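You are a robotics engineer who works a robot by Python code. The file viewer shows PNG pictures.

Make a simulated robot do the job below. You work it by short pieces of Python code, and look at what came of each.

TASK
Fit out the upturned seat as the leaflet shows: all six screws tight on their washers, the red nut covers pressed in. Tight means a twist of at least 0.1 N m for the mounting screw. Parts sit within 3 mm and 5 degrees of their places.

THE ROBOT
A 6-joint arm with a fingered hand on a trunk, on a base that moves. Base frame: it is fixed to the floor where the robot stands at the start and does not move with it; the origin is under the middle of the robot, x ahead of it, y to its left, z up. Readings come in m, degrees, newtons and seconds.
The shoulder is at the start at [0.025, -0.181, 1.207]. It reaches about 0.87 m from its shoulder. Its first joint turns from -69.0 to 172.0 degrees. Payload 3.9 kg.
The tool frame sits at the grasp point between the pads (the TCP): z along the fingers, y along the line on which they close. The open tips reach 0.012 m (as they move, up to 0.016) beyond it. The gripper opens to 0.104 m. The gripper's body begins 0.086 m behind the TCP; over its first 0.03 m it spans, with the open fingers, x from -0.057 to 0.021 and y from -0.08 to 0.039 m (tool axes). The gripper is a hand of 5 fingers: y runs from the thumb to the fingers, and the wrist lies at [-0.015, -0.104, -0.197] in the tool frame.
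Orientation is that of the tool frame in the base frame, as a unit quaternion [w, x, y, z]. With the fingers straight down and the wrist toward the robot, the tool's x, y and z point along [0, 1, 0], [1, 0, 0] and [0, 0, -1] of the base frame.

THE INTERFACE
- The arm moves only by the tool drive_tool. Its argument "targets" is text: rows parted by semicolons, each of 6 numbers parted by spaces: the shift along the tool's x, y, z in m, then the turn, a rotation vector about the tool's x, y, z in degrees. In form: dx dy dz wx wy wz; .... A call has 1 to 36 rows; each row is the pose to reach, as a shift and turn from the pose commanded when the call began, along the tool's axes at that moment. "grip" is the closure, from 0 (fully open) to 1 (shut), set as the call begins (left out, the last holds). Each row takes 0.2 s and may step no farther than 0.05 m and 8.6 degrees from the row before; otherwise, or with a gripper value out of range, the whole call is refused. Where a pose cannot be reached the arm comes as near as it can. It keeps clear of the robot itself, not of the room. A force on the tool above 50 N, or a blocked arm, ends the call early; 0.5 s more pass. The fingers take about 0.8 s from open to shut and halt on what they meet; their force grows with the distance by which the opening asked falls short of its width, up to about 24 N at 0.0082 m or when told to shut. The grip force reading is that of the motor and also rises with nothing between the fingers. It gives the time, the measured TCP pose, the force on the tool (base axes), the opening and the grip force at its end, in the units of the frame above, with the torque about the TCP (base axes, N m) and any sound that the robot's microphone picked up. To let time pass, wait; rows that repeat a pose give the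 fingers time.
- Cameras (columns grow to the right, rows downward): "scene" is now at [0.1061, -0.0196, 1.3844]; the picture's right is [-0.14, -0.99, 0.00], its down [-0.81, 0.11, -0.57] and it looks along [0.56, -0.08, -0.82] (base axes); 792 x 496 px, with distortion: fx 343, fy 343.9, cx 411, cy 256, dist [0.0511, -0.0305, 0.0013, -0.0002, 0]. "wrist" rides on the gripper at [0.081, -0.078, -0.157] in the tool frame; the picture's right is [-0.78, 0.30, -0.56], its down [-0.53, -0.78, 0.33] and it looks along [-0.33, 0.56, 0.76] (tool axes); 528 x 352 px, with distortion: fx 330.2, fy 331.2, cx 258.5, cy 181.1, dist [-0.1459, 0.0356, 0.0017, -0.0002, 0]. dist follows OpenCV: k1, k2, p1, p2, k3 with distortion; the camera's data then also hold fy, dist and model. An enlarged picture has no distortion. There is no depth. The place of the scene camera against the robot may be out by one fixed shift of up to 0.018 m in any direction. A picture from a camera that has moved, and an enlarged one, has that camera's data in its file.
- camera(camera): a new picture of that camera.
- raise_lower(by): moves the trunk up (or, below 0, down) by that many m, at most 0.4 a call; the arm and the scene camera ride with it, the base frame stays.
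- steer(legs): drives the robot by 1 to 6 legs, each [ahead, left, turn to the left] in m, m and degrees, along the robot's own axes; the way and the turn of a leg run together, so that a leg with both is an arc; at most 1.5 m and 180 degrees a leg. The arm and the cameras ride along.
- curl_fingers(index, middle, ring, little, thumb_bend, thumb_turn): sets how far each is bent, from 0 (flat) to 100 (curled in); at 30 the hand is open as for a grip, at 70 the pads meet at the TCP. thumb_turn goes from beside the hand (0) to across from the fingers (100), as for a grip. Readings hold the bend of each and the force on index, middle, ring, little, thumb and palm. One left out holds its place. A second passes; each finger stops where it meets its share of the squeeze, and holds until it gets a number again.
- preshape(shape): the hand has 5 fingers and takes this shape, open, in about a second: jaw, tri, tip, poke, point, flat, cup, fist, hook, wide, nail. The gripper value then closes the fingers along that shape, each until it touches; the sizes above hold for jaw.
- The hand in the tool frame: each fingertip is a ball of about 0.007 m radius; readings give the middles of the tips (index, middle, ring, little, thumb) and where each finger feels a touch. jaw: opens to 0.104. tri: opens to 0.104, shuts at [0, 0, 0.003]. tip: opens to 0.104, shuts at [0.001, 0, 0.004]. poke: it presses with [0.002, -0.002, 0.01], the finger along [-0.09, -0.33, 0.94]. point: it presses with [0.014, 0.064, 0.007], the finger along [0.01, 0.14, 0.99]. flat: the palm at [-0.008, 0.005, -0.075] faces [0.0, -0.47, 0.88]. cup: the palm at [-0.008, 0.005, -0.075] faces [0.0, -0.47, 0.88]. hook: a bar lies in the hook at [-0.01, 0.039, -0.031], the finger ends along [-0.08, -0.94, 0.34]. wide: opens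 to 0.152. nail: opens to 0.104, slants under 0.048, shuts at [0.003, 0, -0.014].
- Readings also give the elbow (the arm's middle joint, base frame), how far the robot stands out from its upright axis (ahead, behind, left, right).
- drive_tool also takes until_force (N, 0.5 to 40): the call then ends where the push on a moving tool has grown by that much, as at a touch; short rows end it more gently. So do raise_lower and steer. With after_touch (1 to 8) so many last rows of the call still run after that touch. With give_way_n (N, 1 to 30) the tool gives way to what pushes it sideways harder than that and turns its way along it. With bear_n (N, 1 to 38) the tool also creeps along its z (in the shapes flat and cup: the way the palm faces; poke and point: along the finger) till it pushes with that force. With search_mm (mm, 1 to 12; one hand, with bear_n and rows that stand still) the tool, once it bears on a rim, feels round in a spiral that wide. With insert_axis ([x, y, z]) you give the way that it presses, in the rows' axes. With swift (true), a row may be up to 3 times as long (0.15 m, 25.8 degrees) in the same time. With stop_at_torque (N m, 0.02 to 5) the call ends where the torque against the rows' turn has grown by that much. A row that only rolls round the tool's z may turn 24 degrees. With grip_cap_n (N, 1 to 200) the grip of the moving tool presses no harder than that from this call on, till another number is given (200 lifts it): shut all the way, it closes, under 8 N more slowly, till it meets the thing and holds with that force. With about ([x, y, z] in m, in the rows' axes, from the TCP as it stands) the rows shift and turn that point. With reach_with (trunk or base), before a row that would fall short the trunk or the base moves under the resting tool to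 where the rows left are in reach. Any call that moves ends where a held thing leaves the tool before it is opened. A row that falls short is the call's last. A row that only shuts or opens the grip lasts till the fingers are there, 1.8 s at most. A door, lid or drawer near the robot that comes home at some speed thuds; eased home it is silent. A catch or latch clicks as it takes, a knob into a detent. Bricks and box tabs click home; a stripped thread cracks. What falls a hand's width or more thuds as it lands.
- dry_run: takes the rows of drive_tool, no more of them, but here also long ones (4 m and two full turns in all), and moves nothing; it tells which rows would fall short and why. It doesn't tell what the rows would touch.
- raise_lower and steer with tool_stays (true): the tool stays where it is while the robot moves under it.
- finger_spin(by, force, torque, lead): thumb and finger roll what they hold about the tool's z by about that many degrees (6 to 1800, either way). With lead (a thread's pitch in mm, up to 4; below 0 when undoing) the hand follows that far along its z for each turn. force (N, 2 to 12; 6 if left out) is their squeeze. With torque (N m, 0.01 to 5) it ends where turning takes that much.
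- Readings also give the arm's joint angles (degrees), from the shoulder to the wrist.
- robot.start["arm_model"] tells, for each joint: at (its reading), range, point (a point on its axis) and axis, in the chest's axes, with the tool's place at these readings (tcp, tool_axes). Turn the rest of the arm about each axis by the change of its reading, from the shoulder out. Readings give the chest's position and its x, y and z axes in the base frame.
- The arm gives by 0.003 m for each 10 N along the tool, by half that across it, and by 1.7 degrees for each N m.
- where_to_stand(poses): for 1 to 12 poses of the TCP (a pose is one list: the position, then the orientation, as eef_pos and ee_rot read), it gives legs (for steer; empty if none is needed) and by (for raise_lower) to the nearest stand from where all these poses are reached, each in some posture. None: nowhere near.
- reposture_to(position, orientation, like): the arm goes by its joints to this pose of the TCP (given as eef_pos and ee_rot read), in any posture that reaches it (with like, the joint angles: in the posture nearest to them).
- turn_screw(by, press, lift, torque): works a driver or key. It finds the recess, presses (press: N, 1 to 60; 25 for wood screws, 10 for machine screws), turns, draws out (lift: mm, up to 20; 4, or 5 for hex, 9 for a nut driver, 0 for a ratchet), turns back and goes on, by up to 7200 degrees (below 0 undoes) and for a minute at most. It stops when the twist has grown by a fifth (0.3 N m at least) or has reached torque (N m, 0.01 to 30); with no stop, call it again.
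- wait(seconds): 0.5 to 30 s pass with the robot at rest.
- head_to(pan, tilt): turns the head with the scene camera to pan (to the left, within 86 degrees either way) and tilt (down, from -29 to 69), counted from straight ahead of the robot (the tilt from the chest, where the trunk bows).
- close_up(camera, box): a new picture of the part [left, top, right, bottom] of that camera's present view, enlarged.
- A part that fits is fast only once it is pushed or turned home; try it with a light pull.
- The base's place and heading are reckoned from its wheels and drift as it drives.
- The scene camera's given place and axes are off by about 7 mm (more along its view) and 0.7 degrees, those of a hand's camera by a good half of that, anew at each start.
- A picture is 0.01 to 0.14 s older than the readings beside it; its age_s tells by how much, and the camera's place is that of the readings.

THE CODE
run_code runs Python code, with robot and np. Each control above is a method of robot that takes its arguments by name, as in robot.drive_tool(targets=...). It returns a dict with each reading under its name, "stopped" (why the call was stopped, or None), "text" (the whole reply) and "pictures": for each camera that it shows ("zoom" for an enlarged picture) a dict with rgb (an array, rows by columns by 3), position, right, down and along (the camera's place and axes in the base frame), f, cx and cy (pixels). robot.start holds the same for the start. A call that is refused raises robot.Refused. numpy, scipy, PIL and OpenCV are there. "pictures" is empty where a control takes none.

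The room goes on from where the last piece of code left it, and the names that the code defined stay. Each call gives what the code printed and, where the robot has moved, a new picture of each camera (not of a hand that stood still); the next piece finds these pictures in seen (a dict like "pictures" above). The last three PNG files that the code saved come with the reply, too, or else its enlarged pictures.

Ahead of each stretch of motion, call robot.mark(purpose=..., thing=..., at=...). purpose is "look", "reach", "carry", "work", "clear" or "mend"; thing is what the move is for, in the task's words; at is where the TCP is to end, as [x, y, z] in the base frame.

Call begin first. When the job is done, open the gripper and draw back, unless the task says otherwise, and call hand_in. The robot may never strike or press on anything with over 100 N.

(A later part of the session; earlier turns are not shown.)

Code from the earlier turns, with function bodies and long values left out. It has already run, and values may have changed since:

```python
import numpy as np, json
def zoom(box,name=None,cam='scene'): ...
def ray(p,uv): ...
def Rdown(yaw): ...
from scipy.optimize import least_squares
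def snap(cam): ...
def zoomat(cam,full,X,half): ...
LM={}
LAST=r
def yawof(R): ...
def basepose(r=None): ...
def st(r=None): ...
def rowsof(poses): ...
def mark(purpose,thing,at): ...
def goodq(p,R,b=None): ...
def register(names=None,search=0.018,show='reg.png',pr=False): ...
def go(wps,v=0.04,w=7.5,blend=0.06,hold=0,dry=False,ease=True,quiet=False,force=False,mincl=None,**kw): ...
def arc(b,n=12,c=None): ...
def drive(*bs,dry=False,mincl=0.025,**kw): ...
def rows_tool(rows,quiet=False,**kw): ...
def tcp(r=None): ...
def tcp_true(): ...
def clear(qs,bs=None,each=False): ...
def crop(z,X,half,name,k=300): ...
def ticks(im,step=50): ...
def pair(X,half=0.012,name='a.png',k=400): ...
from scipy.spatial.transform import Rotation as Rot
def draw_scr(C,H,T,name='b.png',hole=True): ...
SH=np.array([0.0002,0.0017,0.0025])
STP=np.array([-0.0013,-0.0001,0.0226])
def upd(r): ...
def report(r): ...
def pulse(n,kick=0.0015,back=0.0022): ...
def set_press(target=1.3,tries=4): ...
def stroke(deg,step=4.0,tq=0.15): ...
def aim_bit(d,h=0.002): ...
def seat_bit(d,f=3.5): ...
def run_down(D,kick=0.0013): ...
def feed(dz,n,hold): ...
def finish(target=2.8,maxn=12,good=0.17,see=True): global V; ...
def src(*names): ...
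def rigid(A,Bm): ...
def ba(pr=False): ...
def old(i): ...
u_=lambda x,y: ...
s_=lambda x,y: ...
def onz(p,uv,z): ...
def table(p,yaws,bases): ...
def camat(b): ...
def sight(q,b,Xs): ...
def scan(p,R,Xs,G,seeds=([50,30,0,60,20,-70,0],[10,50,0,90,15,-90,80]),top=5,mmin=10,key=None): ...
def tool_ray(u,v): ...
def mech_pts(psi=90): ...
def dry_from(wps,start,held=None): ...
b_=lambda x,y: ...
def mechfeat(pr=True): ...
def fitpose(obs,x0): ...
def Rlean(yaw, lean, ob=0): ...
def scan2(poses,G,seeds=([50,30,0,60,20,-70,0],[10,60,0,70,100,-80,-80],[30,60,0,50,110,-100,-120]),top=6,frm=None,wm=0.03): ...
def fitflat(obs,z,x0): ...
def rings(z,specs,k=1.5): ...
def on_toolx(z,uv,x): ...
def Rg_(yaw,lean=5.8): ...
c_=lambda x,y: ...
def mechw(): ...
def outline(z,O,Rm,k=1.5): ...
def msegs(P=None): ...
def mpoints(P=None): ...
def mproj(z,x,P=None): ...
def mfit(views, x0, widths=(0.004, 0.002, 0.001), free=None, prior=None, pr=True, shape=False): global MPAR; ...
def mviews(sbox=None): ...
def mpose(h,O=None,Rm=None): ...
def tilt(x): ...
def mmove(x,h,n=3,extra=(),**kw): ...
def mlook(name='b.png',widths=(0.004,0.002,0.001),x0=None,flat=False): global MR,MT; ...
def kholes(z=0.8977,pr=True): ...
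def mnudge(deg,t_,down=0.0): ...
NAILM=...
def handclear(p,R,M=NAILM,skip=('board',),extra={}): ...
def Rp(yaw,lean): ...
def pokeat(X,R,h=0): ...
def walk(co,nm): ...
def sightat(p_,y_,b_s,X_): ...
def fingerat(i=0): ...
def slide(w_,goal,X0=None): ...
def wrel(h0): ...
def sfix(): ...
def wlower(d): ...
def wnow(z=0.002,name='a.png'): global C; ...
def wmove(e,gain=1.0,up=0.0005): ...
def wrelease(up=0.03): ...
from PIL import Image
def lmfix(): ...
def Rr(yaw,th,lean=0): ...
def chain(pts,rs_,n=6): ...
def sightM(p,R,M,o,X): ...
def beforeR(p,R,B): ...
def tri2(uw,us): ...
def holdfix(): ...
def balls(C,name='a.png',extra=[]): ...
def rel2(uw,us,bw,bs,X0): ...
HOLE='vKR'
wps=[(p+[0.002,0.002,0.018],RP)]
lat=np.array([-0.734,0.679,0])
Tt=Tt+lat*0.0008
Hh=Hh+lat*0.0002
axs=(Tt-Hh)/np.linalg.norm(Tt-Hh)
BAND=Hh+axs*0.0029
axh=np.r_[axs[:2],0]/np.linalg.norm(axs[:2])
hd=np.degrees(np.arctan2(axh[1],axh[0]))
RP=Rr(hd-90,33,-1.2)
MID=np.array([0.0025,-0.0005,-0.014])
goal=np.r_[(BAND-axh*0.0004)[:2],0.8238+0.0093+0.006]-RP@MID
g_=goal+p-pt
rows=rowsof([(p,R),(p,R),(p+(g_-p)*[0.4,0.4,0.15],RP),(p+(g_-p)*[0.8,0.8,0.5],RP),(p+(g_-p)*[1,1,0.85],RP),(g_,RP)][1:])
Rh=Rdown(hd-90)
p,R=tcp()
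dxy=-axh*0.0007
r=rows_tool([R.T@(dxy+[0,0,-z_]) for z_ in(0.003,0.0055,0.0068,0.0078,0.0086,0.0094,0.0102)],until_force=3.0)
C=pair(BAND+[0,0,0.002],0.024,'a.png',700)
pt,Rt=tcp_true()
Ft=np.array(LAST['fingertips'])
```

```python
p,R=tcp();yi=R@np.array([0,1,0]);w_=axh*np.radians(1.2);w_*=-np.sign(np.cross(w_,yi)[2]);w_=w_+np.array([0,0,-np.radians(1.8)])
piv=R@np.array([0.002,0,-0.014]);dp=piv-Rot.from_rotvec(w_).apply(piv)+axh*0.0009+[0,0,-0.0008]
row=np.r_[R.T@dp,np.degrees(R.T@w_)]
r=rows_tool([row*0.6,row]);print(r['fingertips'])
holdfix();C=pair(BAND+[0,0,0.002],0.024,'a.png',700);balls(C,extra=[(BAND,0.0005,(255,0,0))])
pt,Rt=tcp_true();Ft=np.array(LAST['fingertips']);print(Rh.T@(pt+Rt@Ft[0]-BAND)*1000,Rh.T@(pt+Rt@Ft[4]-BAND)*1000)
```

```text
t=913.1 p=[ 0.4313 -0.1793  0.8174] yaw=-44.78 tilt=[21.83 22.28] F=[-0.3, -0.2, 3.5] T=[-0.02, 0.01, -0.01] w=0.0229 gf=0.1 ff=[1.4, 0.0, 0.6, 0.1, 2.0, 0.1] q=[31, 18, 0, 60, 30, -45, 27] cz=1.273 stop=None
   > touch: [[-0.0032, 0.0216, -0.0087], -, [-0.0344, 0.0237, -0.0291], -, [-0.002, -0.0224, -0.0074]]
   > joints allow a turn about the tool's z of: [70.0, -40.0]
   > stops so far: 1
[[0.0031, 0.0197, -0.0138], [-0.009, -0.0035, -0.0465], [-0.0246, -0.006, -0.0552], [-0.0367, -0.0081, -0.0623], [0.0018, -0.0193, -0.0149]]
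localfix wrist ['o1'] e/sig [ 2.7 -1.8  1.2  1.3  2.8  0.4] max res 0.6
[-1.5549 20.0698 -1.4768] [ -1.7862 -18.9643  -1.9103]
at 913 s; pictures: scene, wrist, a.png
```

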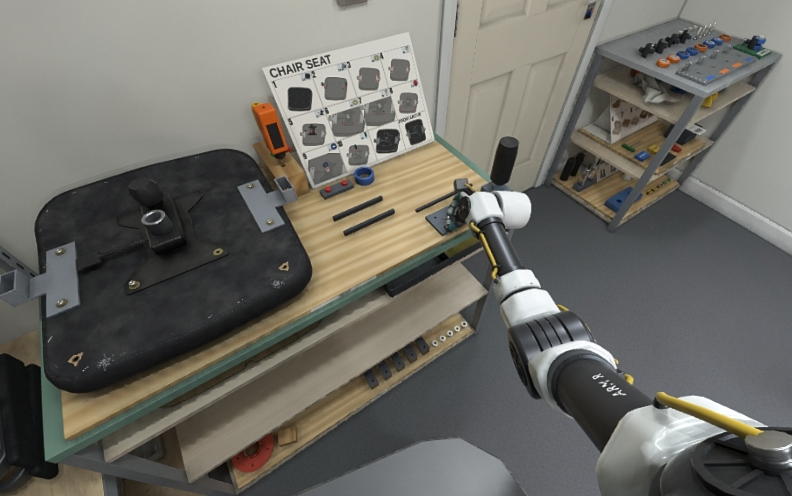

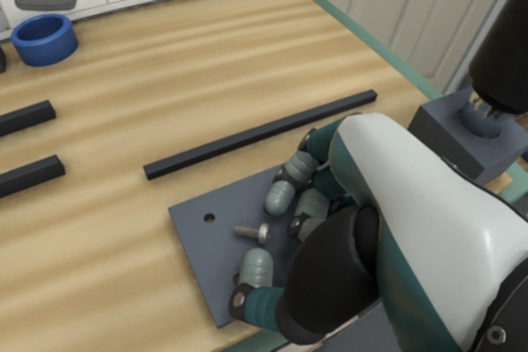

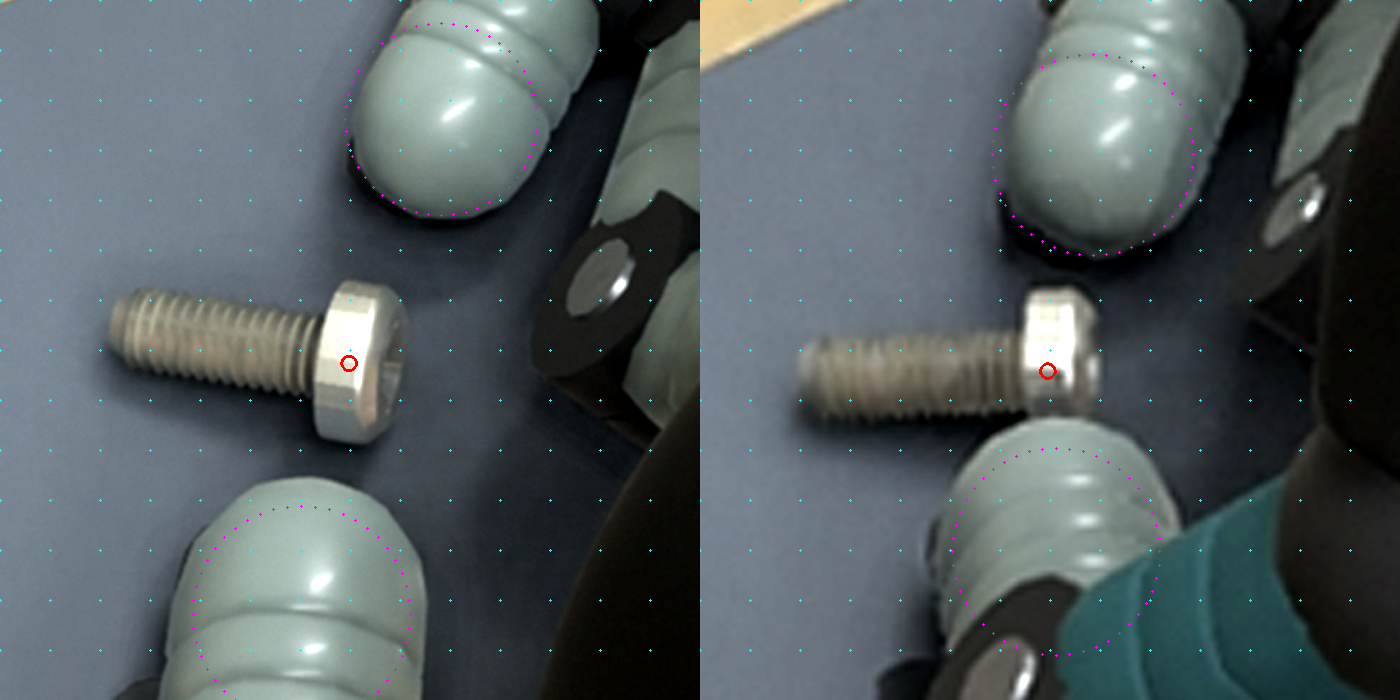

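```python
p,R=tcp();row=R.T@(axh*0.0008)
r=rows_tool([row]*5,grip=1.0,grip_cap_n=5);print(r['fingertips'])
holdfix();C=pair(BAND+[0,0,0.002],0.024,'a.png',700);balls(C,extra=[(BAND,0.0005,(255,0,0))])
pt,Rt=tcp_true();Ft=np.array(LAST['fingertips']);print(Rh.T@(pt+Rt@Ft[0]-BAND)*1000,Rh.T@(pt+Rt@Ft[4]-BAND)*1000)
```

```text
t=914.6 p=[ 0.4305 -0.1793  0.8169] yaw=-44.73 tilt=[21.76 22.27] F=[0.6, -0.3, 3.6] T=[-0.03, 0.02, 0.04] w=0.0061 gf=5.4 ff=[4.6, 0.0, 0.6, 0.0, 4.0, 0.0] q=[31, 18, 0, 60, 30, -45, 27] cz=1.273 stop=None
   > mean force: [-0.08, -0.73, 3.57]
   > touch: [[0.002, 0.0037, -0.012], -, [-0.0342, 0.0221, -0.0293], -, [0.0024, -0.0074, -0.0132]]
   > joints allow a turn about the tool's z of: [70.0, -40.0]
   > stops so far: 1
[[0.0038, 0.0076, -0.0144], [-0.0095, -0.0036, -0.0509], [-0.0247, -0.0066, -0.059], [-0.0363, -0.0079, -0.0643], [0.0027, -0.0116, -0.0169]]
localfix wrist ['o1'] e/sig [ 3.3 -3.5  1.4  2.   3.7  0.6] max res 0.7
[ 0.0654  7.8101 -2.3494] [ -1.5485 -11.454   -3.8956]
at 915 s; pictures: scene, wrist, a.png
```

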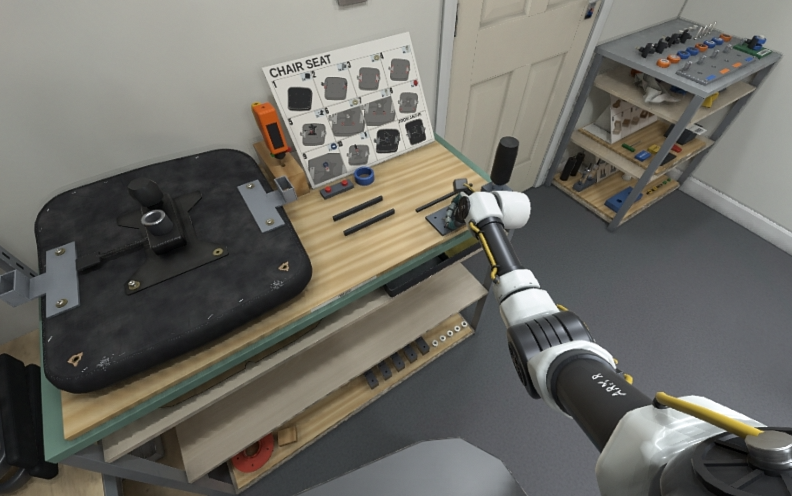

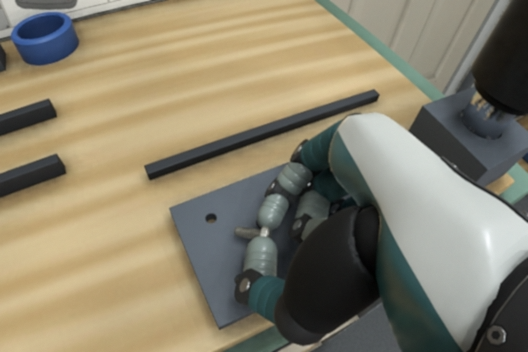

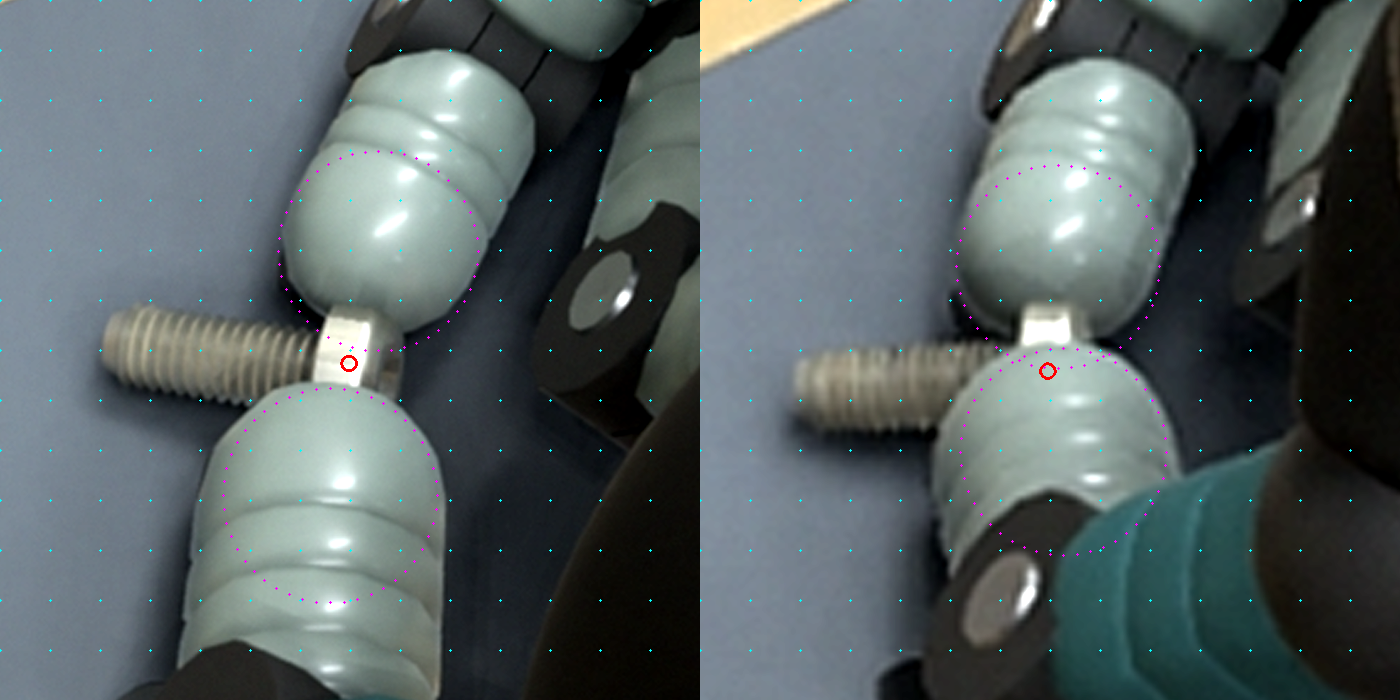

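```python
mark('carry','screw',LM[HOLE]+[0,0,0.014])
p,R=tcp();r=rows_tool([R.T@np.array([0,0,z_]) for z_ in(0.001,0.0025,0.0045,0.007,0.009)]);print(r['fingertips'],r.get('touch'))
holdfix();C=pair(BAND+[0,0,0.006],0.024,'a.png',700)
```

```text
t=916.7 p=[ 0.4324 -0.177   0.8247] yaw=-44.70 tilt=[21.82 22.35] F=[-0.6, -0.6, 0.2] T=[-0.03, -0.01, -0.02] w=0.0052 gf=3.5 ff=[2.2, 0.0, 0.0, 0.0, 1.9, 0.1] q=[31, 18, 0, 62, 29, -47, 29] cz=1.273 stop=None
   > touch: [[0.0012, 0.003, -0.0087], -, -, -, [0.0025, -0.0081, -0.0113]]
   > joints allow a turn about the tool's z of: [70.0, -40.0]
   > stops so far: 1
[[0.0038, 0.0076, -0.0144], [-0.0083, -0.0033, -0.0543], [-0.0249, -0.006, -0.0606], [-0.036, -0.0074, -0.0666], [0.0034, -0.0136, -0.0157]] [[0.0012, 0.003, -0.0087], None, None, None, [0.0025, -0.0081, -0.0113]]
localfix wrist ['o1'] e/sig [ 3.6 -1.8  1.3  1.3  3.2  0.3] max res 0.7
at 917 s; pictures: scene, wrist, a.png
```

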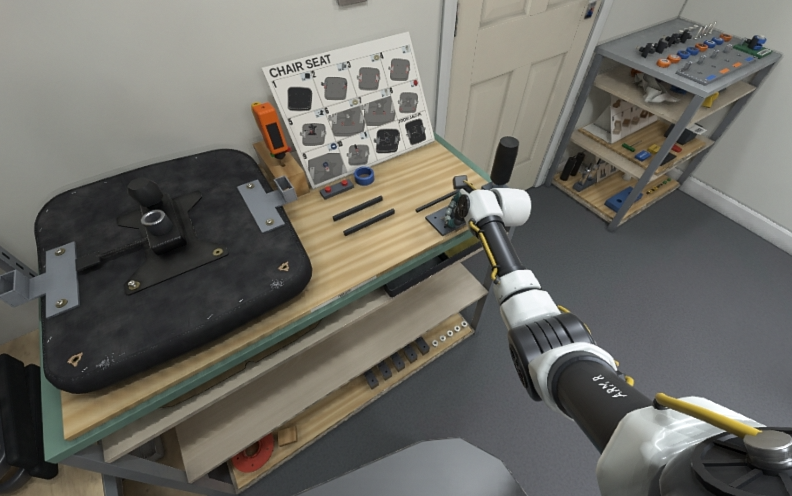

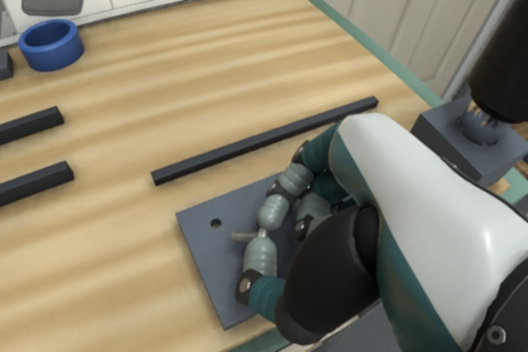

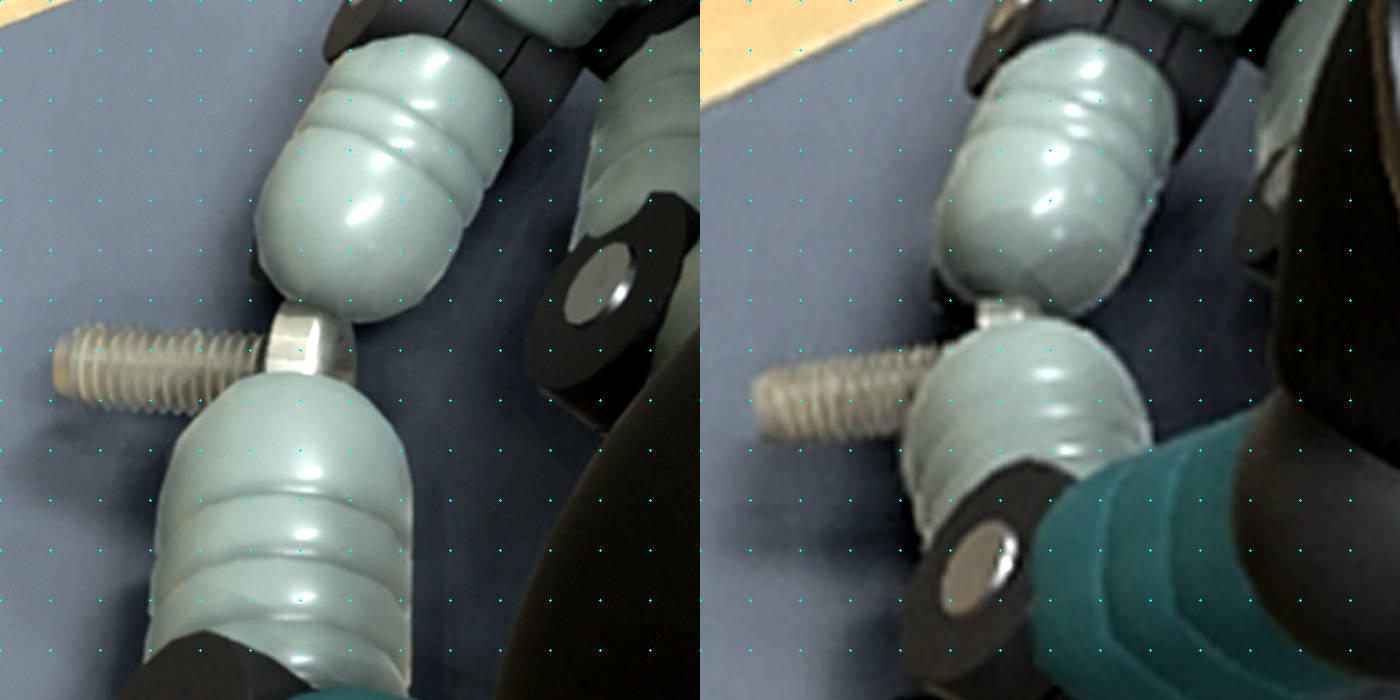

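```python
def inhand(half=0.016,k=600):
    p,R=tcp_true();X=p+R@np.array([0.007,-0.001,-0.005]);return crop(zoomat('wrist',snap('wrist'),X,half),X,half,None,k)
def wfix(box=(205,205,295,265)): return zoom(box,cam='wrist')
I0=wfix();r=upd(robot.wait(seconds=2));st(r);print(r['fingertips']);I1=wfix()
Image.fromarray(np.hstack([ticks(I0['rgb']),ticks(I1['rgb'])])).save('a.png')
holdfix();C=pair(BAND+[0.004,0.005,0.005],0.018,'b.png',700)
```

```text
t=918.7 p=[ 0.4323 -0.1769  0.8245] yaw=-44.69 tilt=[21.81 22.36] F=[-0.2, 0.8, -0.2] T=[0.02, 0.01, 0.02] w=0.0052 gf=2.8 ff=[2.0, 0.1, 0.0, 0.0, 1.7, 0.0] q=[31, 18, 0, 62, 29, -47, 29] cz=1.273 stop=None
   > mean force: [0.05, -0.03, 0.17]
   > touch: [[0.0019, 0.0025, -0.0091], -, -, -, [0.0023, -0.007, -0.0123]]
   > stops so far: 1
[[0.0038, 0.0076, -0.0144], [-0.0083, -0.0033, -0.0543], [-0.0249, -0.006, -0.0606], [-0.036, -0.0074, -0.0666], [0.0034, -0.0136, -0.0157]]
localfix wrist ['o1'] e/sig [ 3.7 -1.7  1.3  1.3  3.3  0.3] max res 0.7
at 919 s; pictures: scene, wrist, a.png, b.png
```

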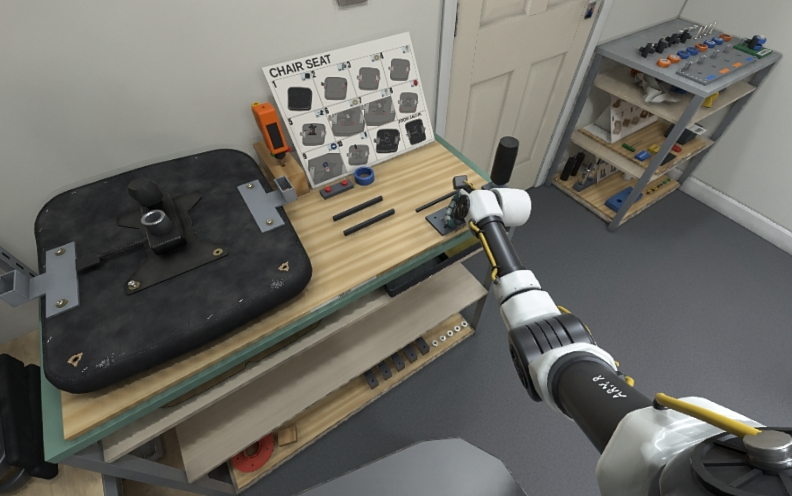

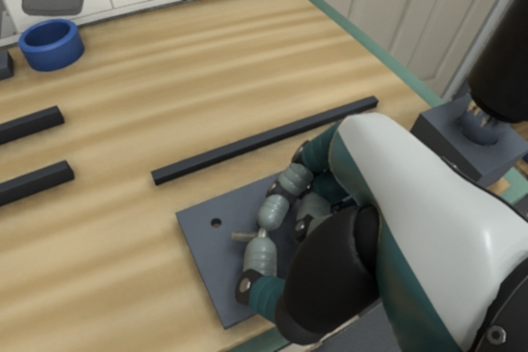

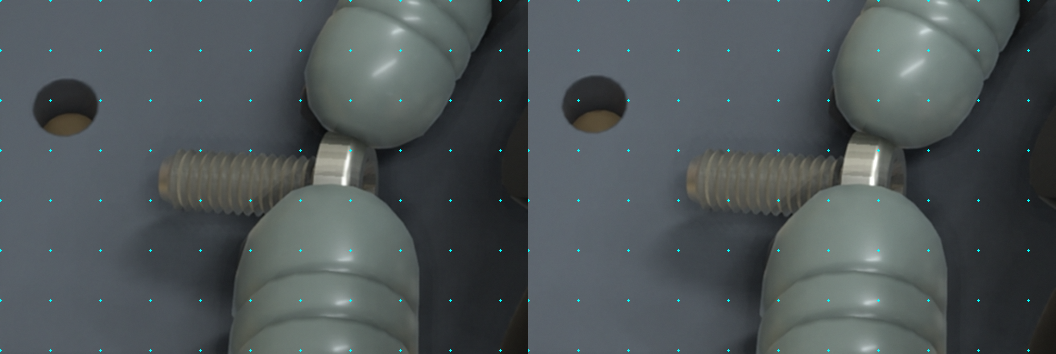

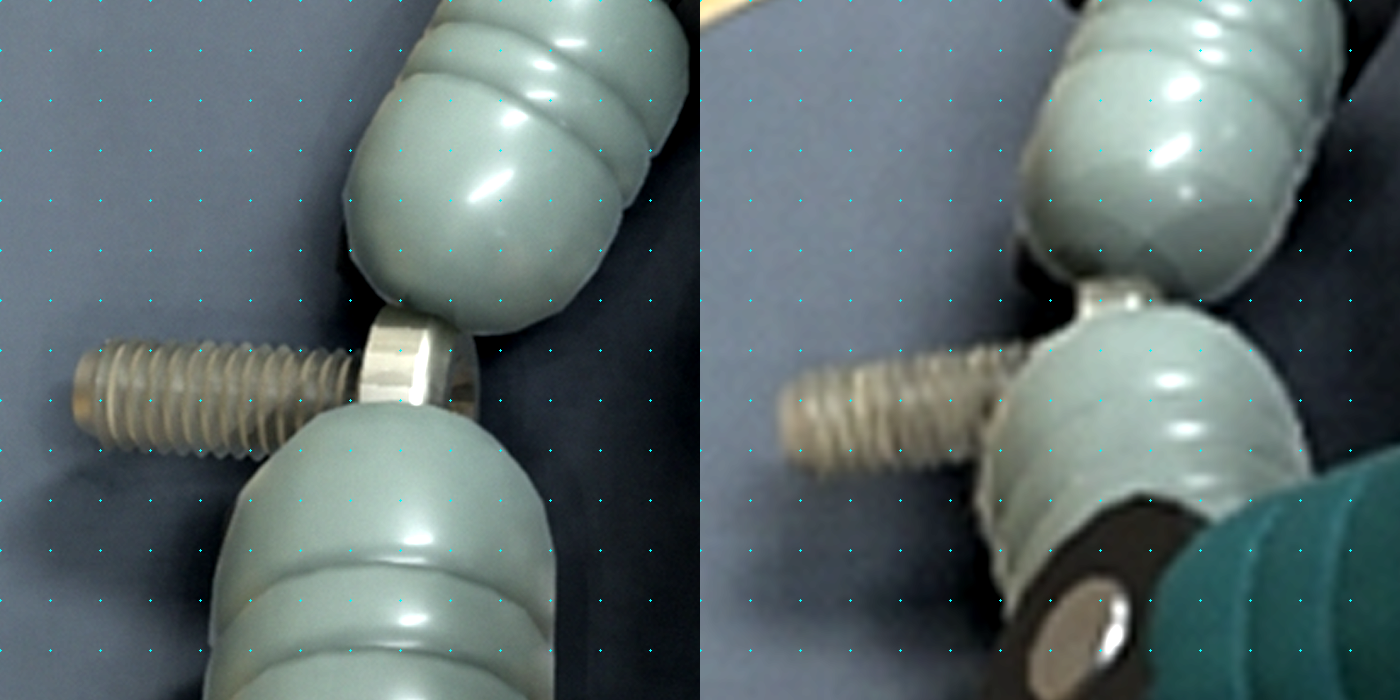

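```python
def fit_inhand(cw,cs,tw,ts,s0=0.0029,e_sig=0.8):
    global SH,STP
    p,R=tcp_true()
    def perp(X,c,uv): o,d_=ray(c,uv);return ((X-o)-d_*((X-o)@d_))*1000
    def res(x):
        h,t,e=x[:3]/1000,x[3:6]/1000,x[6:]/1000;b=h+(t-h)*s0/0.0202
        return np.r_[perp(p+R@b,C['wrist'],cw)/0.25,perp(p+R@t,C['wrist'],tw)/0.15,perp(p+R@b+e,C['scene'],cs)/0.35,perp(p+R@t+e,C['scene'],ts)/0.2,e*1000/e_sig,(np.linalg.norm(t-h)*1000-20.2)/0.3,(b[1]*1000+2.7)/0.7]
    s=least_squares(res,[0,-2,-12,15,-2,3,0,0,0]);SH,STP=s.x[:3]/1000,s.x[3:6]/1000;a=(STP-SH)/np.linalg.norm(STP-SH)
    print('head',s.x[:3].round(1),'tip',s.x[3:6].round(1),'e',s.x[6:].round(1),'axis',a.round(3),'off z %.1f'%np.degrees(np.arccos(a[2])),'max res %.1f'%np.abs(s.fun).max(),'world',(R@a).round(2),'tip z %.4f'%(p+R@STP)[2])
    draw_scr(C,p+R@SH,p+R@STP,'b.png',hole=False)
fit_inhand((408,398),(420,378),(82,398),(85,424))
```

```text
head [  0.6  -1.7 -14.5] tip [14.3 -5.7 -0.4] e [ 0.1  0.3 -0.1] axis [ 0.686 -0.201  0.699] off z 45.6 max res 0.8 world [ 0.53  0.83 -0.2 ] tip z 0.8329
at 919 s; pictures: b.png
```

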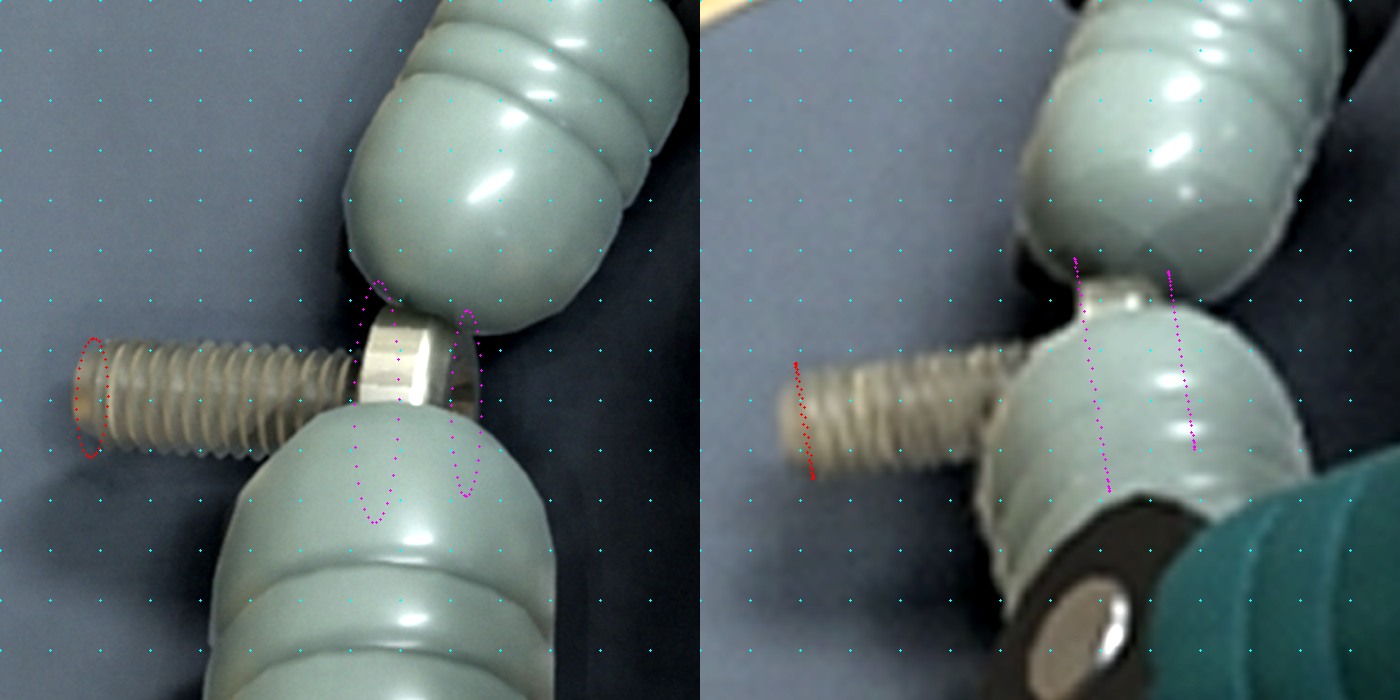

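```python
def Rins(yaw,a=None):
    a=(STP-SH)/np.linalg.norm(STP-SH) if a is None else a
    y=np.array([0,1.,0]);y=y-a*(y@a);y/=np.linalg.norm(y);return Rdown(yaw)@np.c_[np.cross(y,a),y,a].T
for yw in(-35,-25,-15,-5):
    R_=Rins(yw);p_=LM['vKR']+[0,0,0.002]-R_@STP
    print(yw,handclear(p_-[0,0,0.007],R_,NAILM,skip=('board',)))
    for b in[(-0.1,0.32,37),(-0.1,0.34,42),(-0.12,0.37,38),(-0.08,0.32,40),(-0.08,0.25,45)]:
        q,m=goodq(p_,R_,b)
        if q is None: print('   ',b,None);continue
        print('   ',b,round(m),q.round().astype(int).tolist(),sight(q,b,[LM['vKR'],LM['cR'],LM['cL']]),sightM(p_,R_,NAILM,camat(b)[0],LM['vKR']+[0,0,0.003]),{k:v for k,v in clear(q,[b],each=True).items() if v<0.05})
```

```text
-35 (np.float64(0.0016275480151679653), 'thumb', 'seat')
    (-0.1, 0.32, 37) 0 [58, 2, 0, 15, -58, -97, 65] [-10, -27, 39] 2 {'fore': 0.049, 'wrist': 0.041, 'hand': 0.031, 'cam': 0.034}
    (-0.1, 0.34, 42) 13 [46, 9, 0, 36, -54, -102, 57] [27, -4, 43] 1 {'fore': 0.046, 'wrist': 0.038, 'hand': 0.031, 'cam': 0.034}
    (-0.12, 0.37, 38) 8 [52, 8, 0, 25, -56, -96, 59] [10, -11, 42] 1 {'fore': 0.047, 'wrist': 0.039, 'hand': 0.031, 'cam': 0.034}
    (-0.08, 0.32, 40) 11 [46, 4, 0, 36, -57, -104, 57] [29, -4, 40] 2 {'fore': 0.046, 'wrist': 0.038, 'hand': 0.031, 'cam': 0.034}
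    (-0.08, 0.25, 45) 2 [56, 4, 0, 18, -55, -103, 67] [-11, -35, 38] 4 {'wrist': 0.042, 'hand': 0.031, 'cam': 0.034}
-25 (np.float64(0.0016275480151679653), 'thumb', 'seat')
    (-0.1, 0.32, 37) 14 [46, 2, 0, 37, -61, -94, 52] [46, 11, 30] 0 {'fore': 0.045, 'wrist': 0.037, 'hand': 0.032, 'cam': 0.034}
    (-0.1, 0.34, 42) 18 [38, 9, 0, 49, -56, -97, 47] [52, 20, 34] 0 {'fore': 0.044, 'wrist': 0.036, 'hand': 0.032, 'cam': 0.034}
    (-0.12, 0.37, 38) 20 [42, 8, 0, 43, -57, -92, 48] [51, 19, 36] -1 {'fore': 0.044, 'wrist': 0.036, 'hand': 0.032, 'cam': 0.034}
    (-0.08, 0.32, 40) 16 [39, 4, 0, 49, -60, -99, 48] [53, 22, 30] 0 {'fore': 0.044, 'wrist': 0.036, 'hand': 0.032, 'cam': 0.034}
    (-0.08, 0.25, 45) 14 [45, 3, 0, 38, -59, -101, 55] [38, 0, 25] 1 {'fore': 0.046, 'wrist': 0.038, 'hand': 0.032, 'cam': 0.034}
-15 (np.float64(0.0016275480151679653), 'thumb', 'seat')
    (-0.1, 0.32, 37) 14 [38, 2, 0, 51, -63, -88, 42] [46, 39, 24] -2 {'fore': 0.043, 'wrist': 0.036, 'hand': 0.034, 'cam': 0.034}
    (-0.1, 0.34, 42) 21 [32, 9, 0, 60, -56, -92, 40] [43, 43, 27] -3 {'fore': 0.039, 'wrist': 0.036, 'hand': 0.034, 'cam': 0.034}
    (-0.12, 0.37, 38) 20 [35, 8, 0, 55, -57, -87, 40] [42, 44, 30] -4 {'fore': 0.042, 'wrist': 0.036, 'hand': 0.034, 'cam': 0.034}
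    (-0.08, 0.32, 40) 16 [32, 4, 0, 60, -61, -92, 40] [45, 46, 23] -2 {'fore': 0.038, 'wrist': 0.036, 'hand': 0.034, 'cam': 0.034}
    (-0.08, 0.25, 45) 15 [38, 3, 0, 51, -61, -95, 45] [50, 26, 17] -1 {'fore': 0.043, 'wrist': 0.036, 'hand': 0.034, 'cam': 0.034}
-5 (np.float64(0.0016275480151679653), 'thumb', 'seat')
    (-0.1, 0.32, 37) 14 [32, 2, 0, 61, -62, -82, 34] [36, 63, 25] -4 {'fore': 0.041, 'wrist': 0.036, 'hand': 0.038, 'cam': 0.034}
    (-0.1, 0.34, 42) 21 [26, 9, 0, 70, -55, -85, 33] [33, 62, 29] -5 {'fore': 0.037, 'wrist': 0.036, 'hand': 0.038, 'cam': 0.034}
    (-0.12, 0.37, 38) 21 [29, 9, 0, 65, -55, -80, 32] [32, 65, 33] -5 {'fore': 0.04, 'wrist': 0.036, 'hand': 0.038, 'cam': 0.034}
    (-0.08, 0.32, 40) 16 [27, 4, 0, 69, -60, -85, 32] [35, 64, 24] -4 {'fore': 0.037, 'wrist': 0.036, 'hand': 0.038, 'cam': 0.034}
    (-0.08, 0.25, 45) 15 [32, 3, 0, 61, -62, -88, 37] [42, 50, 17] -3 {'fore': 0.04, 'wrist': 0.036, 'hand': 0.038, 'cam': 0.034}
at 919 s; pictures: none, as the robot has not moved
```

```python
BI=(-0.10,0.34,42);YH=-27
RI=Rins(YH,a=np.array([0.69,-0.12,0.71])/np.linalg.norm([0.69,-0.12,0.71]));pI=LM['vKR']+[-0.012,-0.006,0.05]-RI@STP
pb,Rb=beforeR(pI,RI,BI);print(pb,yawof(Rb))
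p,R=tcp();Rm=Rot.from_rotvec(Rot.from_matrix(Rb@R.T).as_rotvec()*0.12).as_matrix()@R
wps=[(p+[0.002,0.002,0.04],Rm),(pb,Rb)]
Q=go(wps,v=0.02,w=6,dry=True);print(Q.round().astype(int)[::2]);print(clear(Q,each=True))
A=arc(BI,20,basepose());print(clear(np.tile(Q[-1],(len(A),1)),A),clear(np.tile(Q[-1],(len(A),1)),A,each=True))
```

```text
[ 0.2253 -0.2439  0.9595] -83.3139947168101
rows 17, model err 0.0001, quality 10 (end 10), clearance 0.049 hand-scrplate at step 0, end q [39, 11, 0, 59, -53, -105, 37]
every row is in reach
[[  32   17    0   62   26  -49   30]
 [  33   15    0   68   11  -61   39]
 [  33   13    0   72   -1  -72   42]
 [  34   12    0   73  -11  -81   43]
 [  36   11    0   72  -21  -89   42]
 [  37   10    0   69  -31  -95   40]
 [  38    9    0   66  -40 -100   39]
 [  39   10    0   61  -48 -104   38]
 [  39   11    0   59  -53 -105   37]]
{'upper': 0.31, 'elbow': 0.234, 'fore': 0.163, 'wrist': 0.111, 'hand': 0.049, 'cam': 0.145}
(np.float64(0.06896546079346745), 'hand-hub at step 19') {'upper': 0.142, 'elbow': 0.08, 'fore': 0.08, 'wrist': 0.096, 'hand': 0.069, 'cam': 0.071}
at 919 s; pictures: scene, wrist
```

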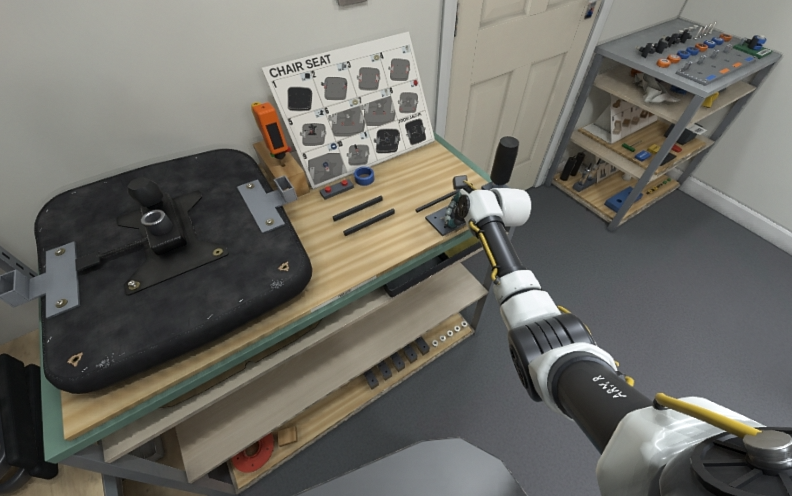

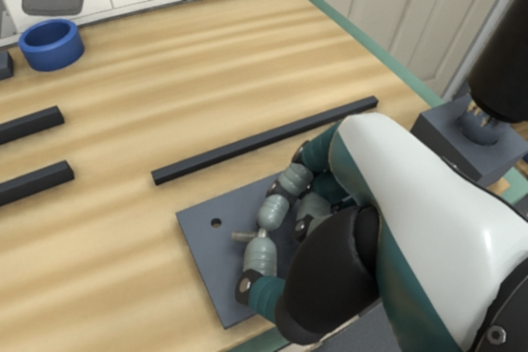

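```python
a0=np.array([0.69,-0.12,0.71]);a0/=np.linalg.norm(a0)
print(basepose())
for P1,yw in[((0.45,-0.165,0.945),-50),((0.44,-0.175,0.945),-55),((0.43,-0.165,0.945),-55),((0.42,-0.15,0.945),-55),((0.42,-0.15,0.945),-50)]:
    R1=Rins(yw,a0);out=[]
    for h in(-14.3,-5,2):
        q,m=goodq(P1,R1,(-0.104,0.32,h));out.append((round(m),None if q is None else q.round().astype(int).tolist()))
    v=np.array(P1[:2])-[-0.104,0.32];print(P1,yw,'r %.3f hd %.1f'%(np.hypot(*v),np.degrees(np.arctan2(v[1],v[0]))),out)
for b in[(-0.1,0.34,34),(-0.1,0.34,38),(-0.1,0.38,30),(-0.1,0.38,34),(-0.08,0.39,28)]:
    for yw in(-27,-20,-13):
        R_=Rins(yw,a0);p_=LM['vKR']+[0,0,0.002]-R_@STP;q,m=goodq(p_,R_,b);print(b,yw,round(m),None if q is None else (q.round().astype(int).tolist(),sight(q,b,[LM['vKR'],LM['cR'],LM['cL']]),sightM(p_,R_,NAILM,camat(b)[0],LM['vKR']+[0,0,0.003])))
```

```text
[ -0.1072   0.3194 -14.314 ]
(0.45, -0.165, 0.945) -50 r 0.736 hd -41.2 [(-82, [76, 1, 0, 5, 119, 72, -142]), (14, [53, 4, 0, 32, -58, -79, 38]), (24, [45, 12, 0, 45, -51, -84, 34])]
(0.44, -0.175, 0.945) -55 r 0.736 hd -42.3 [(-99, None), (10, [55, 5, 0, 27, -58, -82, 42]), (21, [47, 13, 0, 41, -51, -87, 38])]
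(0.43, -0.165, 0.945) -55 r 0.721 hd -42.2 [(-12, [69, -4, 0, 0, -65, -75, 55]), (16, [51, 5, 0, 35, -57, -84, 39]), (24, [44, 12, 0, 47, -51, -89, 36])]
(0.42, -0.15, 0.945) -55 r 0.704 hd -41.9 [(6, [58, -6, 0, 23, -64, -81, 45]), (16, [48, 4, 0, 42, -58, -87, 37]), (23, [41, 11, 0, 52, -52, -92, 35])]
(0.42, -0.15, 0.945) -50 r 0.704 hd -41.9 [(6, [52, -6, 0, 34, -64, -79, 37]), (16, [44, 4, 0, 49, -57, -85, 32]), (23, [38, 11, 0, 58, -51, -89, 31])]
(-0.1, 0.34, 34) -27 13 ([49, 1, 0, 34, -58, -94, 50], [32, 3, 42], 0)
(-0.1, 0.34, 34) -20 13 ([43, 1, 0, 44, -59, -91, 42], [49, 24, 39], -2)
(-0.1, 0.34, 34) -13 13 ([38, 1, 0, 52, -59, -87, 36], [43, 42, 34], -4)
(-0.1, 0.34, 38) -27 17 ([45, 5, 0, 41, -55, -97, 47], [38, 8, 44], -1)
(-0.1, 0.34, 38) -20 17 ([40, 5, 0, 50, -56, -93, 41], [49, 25, 40], -3)
(-0.1, 0.34, 38) -13 17 ([35, 5, 0, 57, -56, -89, 35], [43, 42, 35], -5)
(-0.1, 0.38, 30) -27 13 ([47, 1, 0, 37, -59, -92, 47], [41, 14, 42], -1)
(-0.1, 0.38, 30) -20 13 ([42, 1, 0, 47, -60, -88, 39], [47, 34, 40], -3)
(-0.1, 0.38, 30) -13 13 ([37, 1, 0, 55, -59, -84, 33], [41, 51, 37], -5)
(-0.1, 0.38, 34) -27 17 ([43, 5, 0, 44, -56, -94, 45], [46, 18, 44], -1)
(-0.1, 0.38, 34) -20 17 ([38, 5, 0, 52, -56, -91, 38], [46, 35, 42], -4)
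(-0.1, 0.38, 34) -13 17 ([34, 5, 0, 59, -56, -87, 32], [40, 51, 38], -5)
(-0.08, 0.39, 28) -27 11 ([43, -1, 0, 45, -61, -93, 43], [51, 28, 40], -1)
(-0.08, 0.39, 28) -20 11 ([38, -1, 0, 53, -61, -89, 37], [45, 45, 38], -3)
(-0.08, 0.39, 28) -13 10 ([34, -2, 0, 60, -61, -84, 31], [39, 60, 36], -5)
at 919 s; pictures: none, as the robot has not moved
```

```python
p,R=tcp();R1=Rins(-52,a0);R1=Rot.from_rotvec(Rot.from_matrix(R1@R.T).as_rotvec()*0.72).as_matrix()@R
Rm=Rot.from_rotvec(Rot.from_matrix(R1@R.T).as_rotvec()*0.2).as_matrix()@R
wps=[(p+[-0.002,0.004,0.04],Rm),(np.array([0.412,-0.138,0.952]),R1)]
Q=go(wps,v=0.02,w=6,dry=True)
go(wps,v=0.02,w=6);print(LAST['fingertips']);I2=wfix()
Image.fromarray(np.hstack([ticks(I1['rgb']),ticks(I2['rgb'])])).save('a.png')
p,R=tcp_true();C=pair(p+R@(SH+STP)/2,0.018,'b.png',700)
```

```text
rows 12, model err 0.0002, quality 8 (end 8), clearance 0.049 hand-scrplate at step 0, end q [44, -4, 0, 61, -44, -82, 30]
every row is in reach
t=921.5 p=[ 0.412  -0.1385  0.9523] yaw=-51.12 tilt=[-14.86 -16.7 ] F=[0.2, 0.7, -0.2] T=[-0.01, -0.02, 0.02] w=0.0052 gf=3.1 ff=[1.7, 0.1, 0.0, 0.0, 1.7, 0.0] q=[44, -4, 0, 62, -44, -82, 30] cz=1.272 stop=None
   > touch: [[0.001, 0.0027, -0.0085], -, -, -, [0.0019, -0.0067, -0.0111]]
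   > joints allow a turn about the tool's z of: [50.0, -100.0]
   > stops so far: 1
[[0.0038, 0.0076, -0.0144], [-0.0083, -0.0033, -0.0543], [-0.0249, -0.006, -0.0606], [-0.036, -0.0074, -0.0666], [0.0034, -0.0136, -0.0157]]
at 922 s; pictures: scene, wrist, a.png, b.png
```

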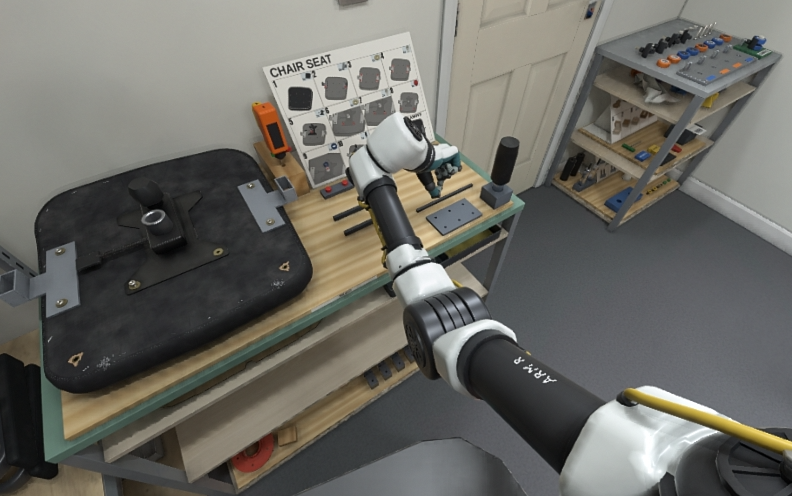

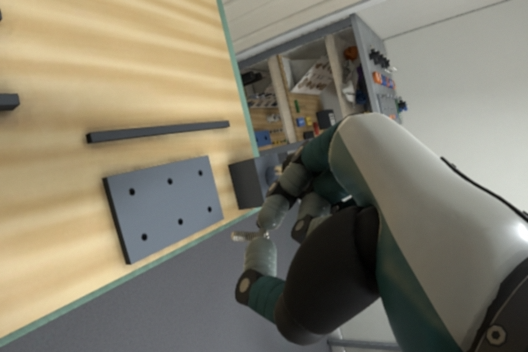

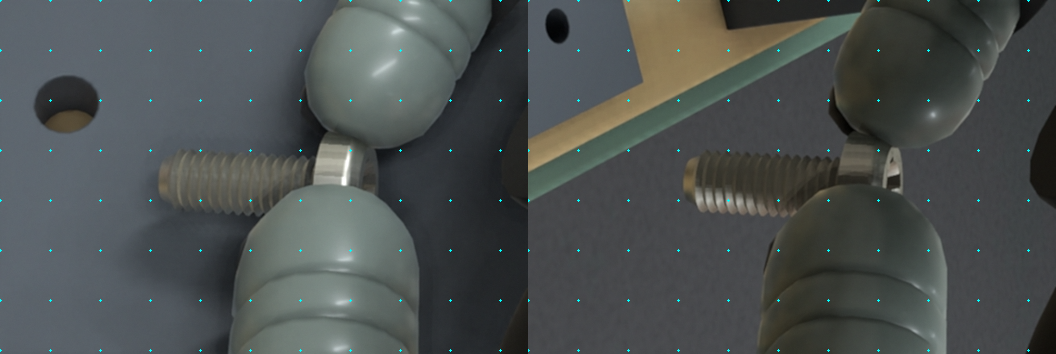

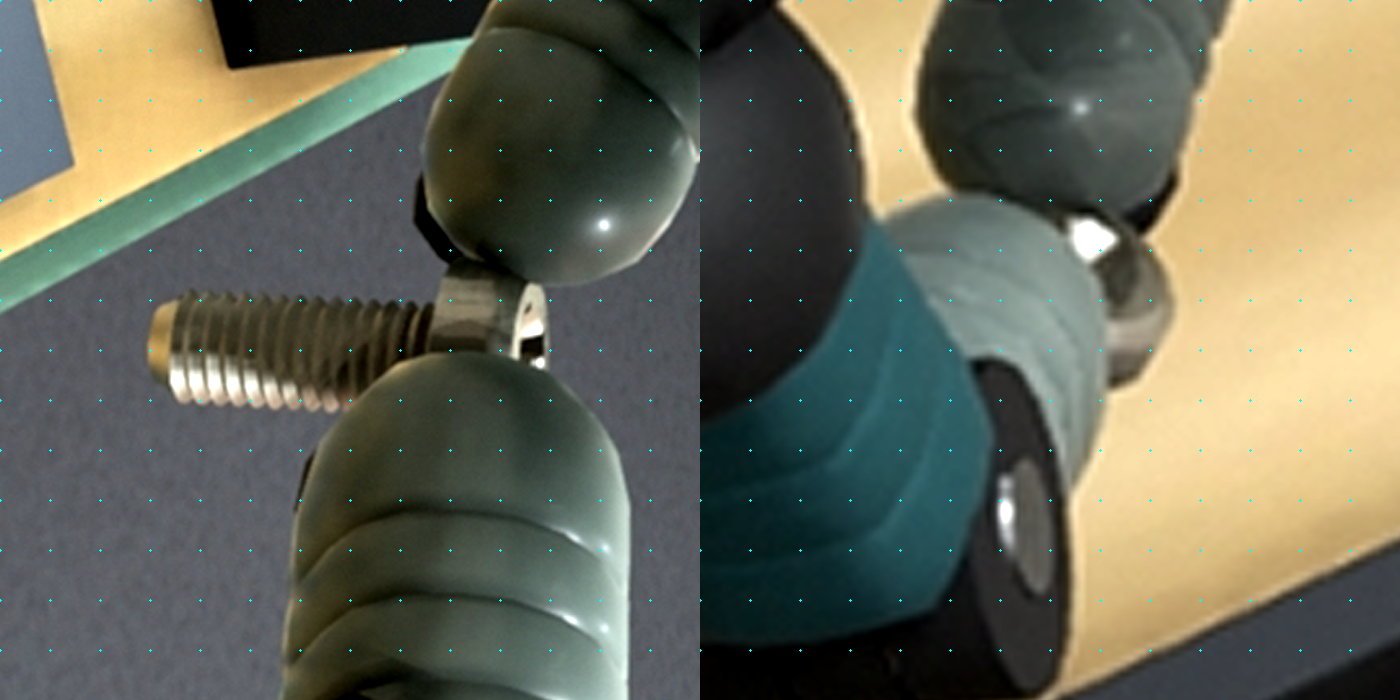

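```python
B1=(-0.11,0.345,23)
drive(B1,dry=True)
drive(B1);print(LAST.get('touch'));I3=wfix()
register(show=None);ba(pr=False);print(basepose(),tcp()[0],yawof(tcp()[1]))
Image.fromarray(np.hstack([ticks(I2['rgb']),ticks(I3['rgb'])])).save('a.png')
p,R=tcp()
for b in[(-0.11,0.345,34),(-0.11,0.345,38),(-0.10,0.33,40)]:
    q,m=goodq(p,R,b);print(b,round(m),q.round().astype(int).tolist(),clear(q,[b]))
```

```text
((-0.11, 0.345, 23),) sweep clearance 0.081 hand-hub at step 19, base max x -0.106, tcp x max 0.581 end [0.581 0.296 0.952] yaw -14
sweep clearance 0.081 hand-hub at step 19, base max x -0.106, tcp x max 0.581 end [0.581 0.296 0.952] yaw -14 | base [-0.1073  0.3385 24.286 ]
t=923.8 p=[0.5775 0.3069 0.9525] yaw=-12.74 tilt=[ -1.26 -22.26] F=[0.2, -0.4, 0.0] T=[0.01, -0.03, 0.03] w=0.0053 gf=3.0 ff=[1.9, 0.1, 0.0, 0.1, 2.1, 0.0] q=[44, -4, 0, 62, -44, -82, 30] cz=1.272 stop=None
   > touch: [[0.0007, 0.0033, -0.0094], -, -, -, [0.0022, -0.0072, -0.0099]]
   > stops so far: 1
[[0.0007, 0.0033, -0.0094], None, None, None, [0.0022, -0.0072, -0.0099]]
registered on 8/8: shift at base [2.  2.4] mm, turn -0.79 deg, rms 0.16 mm; out: []
[-0.1054  0.3412 23.4942] [0.5788 0.3001 0.9525] -13.531903889998086
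(-0.11, 0.345, 34) 22 [37, 10, 0, 72, -34, -89, 31] (np.float64(0.0792707735688511), 'hand-hub at step 0')
(-0.11, 0.345, 38) 23 [34, 15, 0, 77, -30, -92, 32] (np.float64(0.07926660746150548), 'hand-hub at step 0')
(-0.1, 0.33, 40) 21 [32, 15, 0, 80, -30, -94, 34] (np.float64(0.07926525763226065), 'hand-hub at step 0')
at 924 s; pictures: scene, wrist, a.png
```

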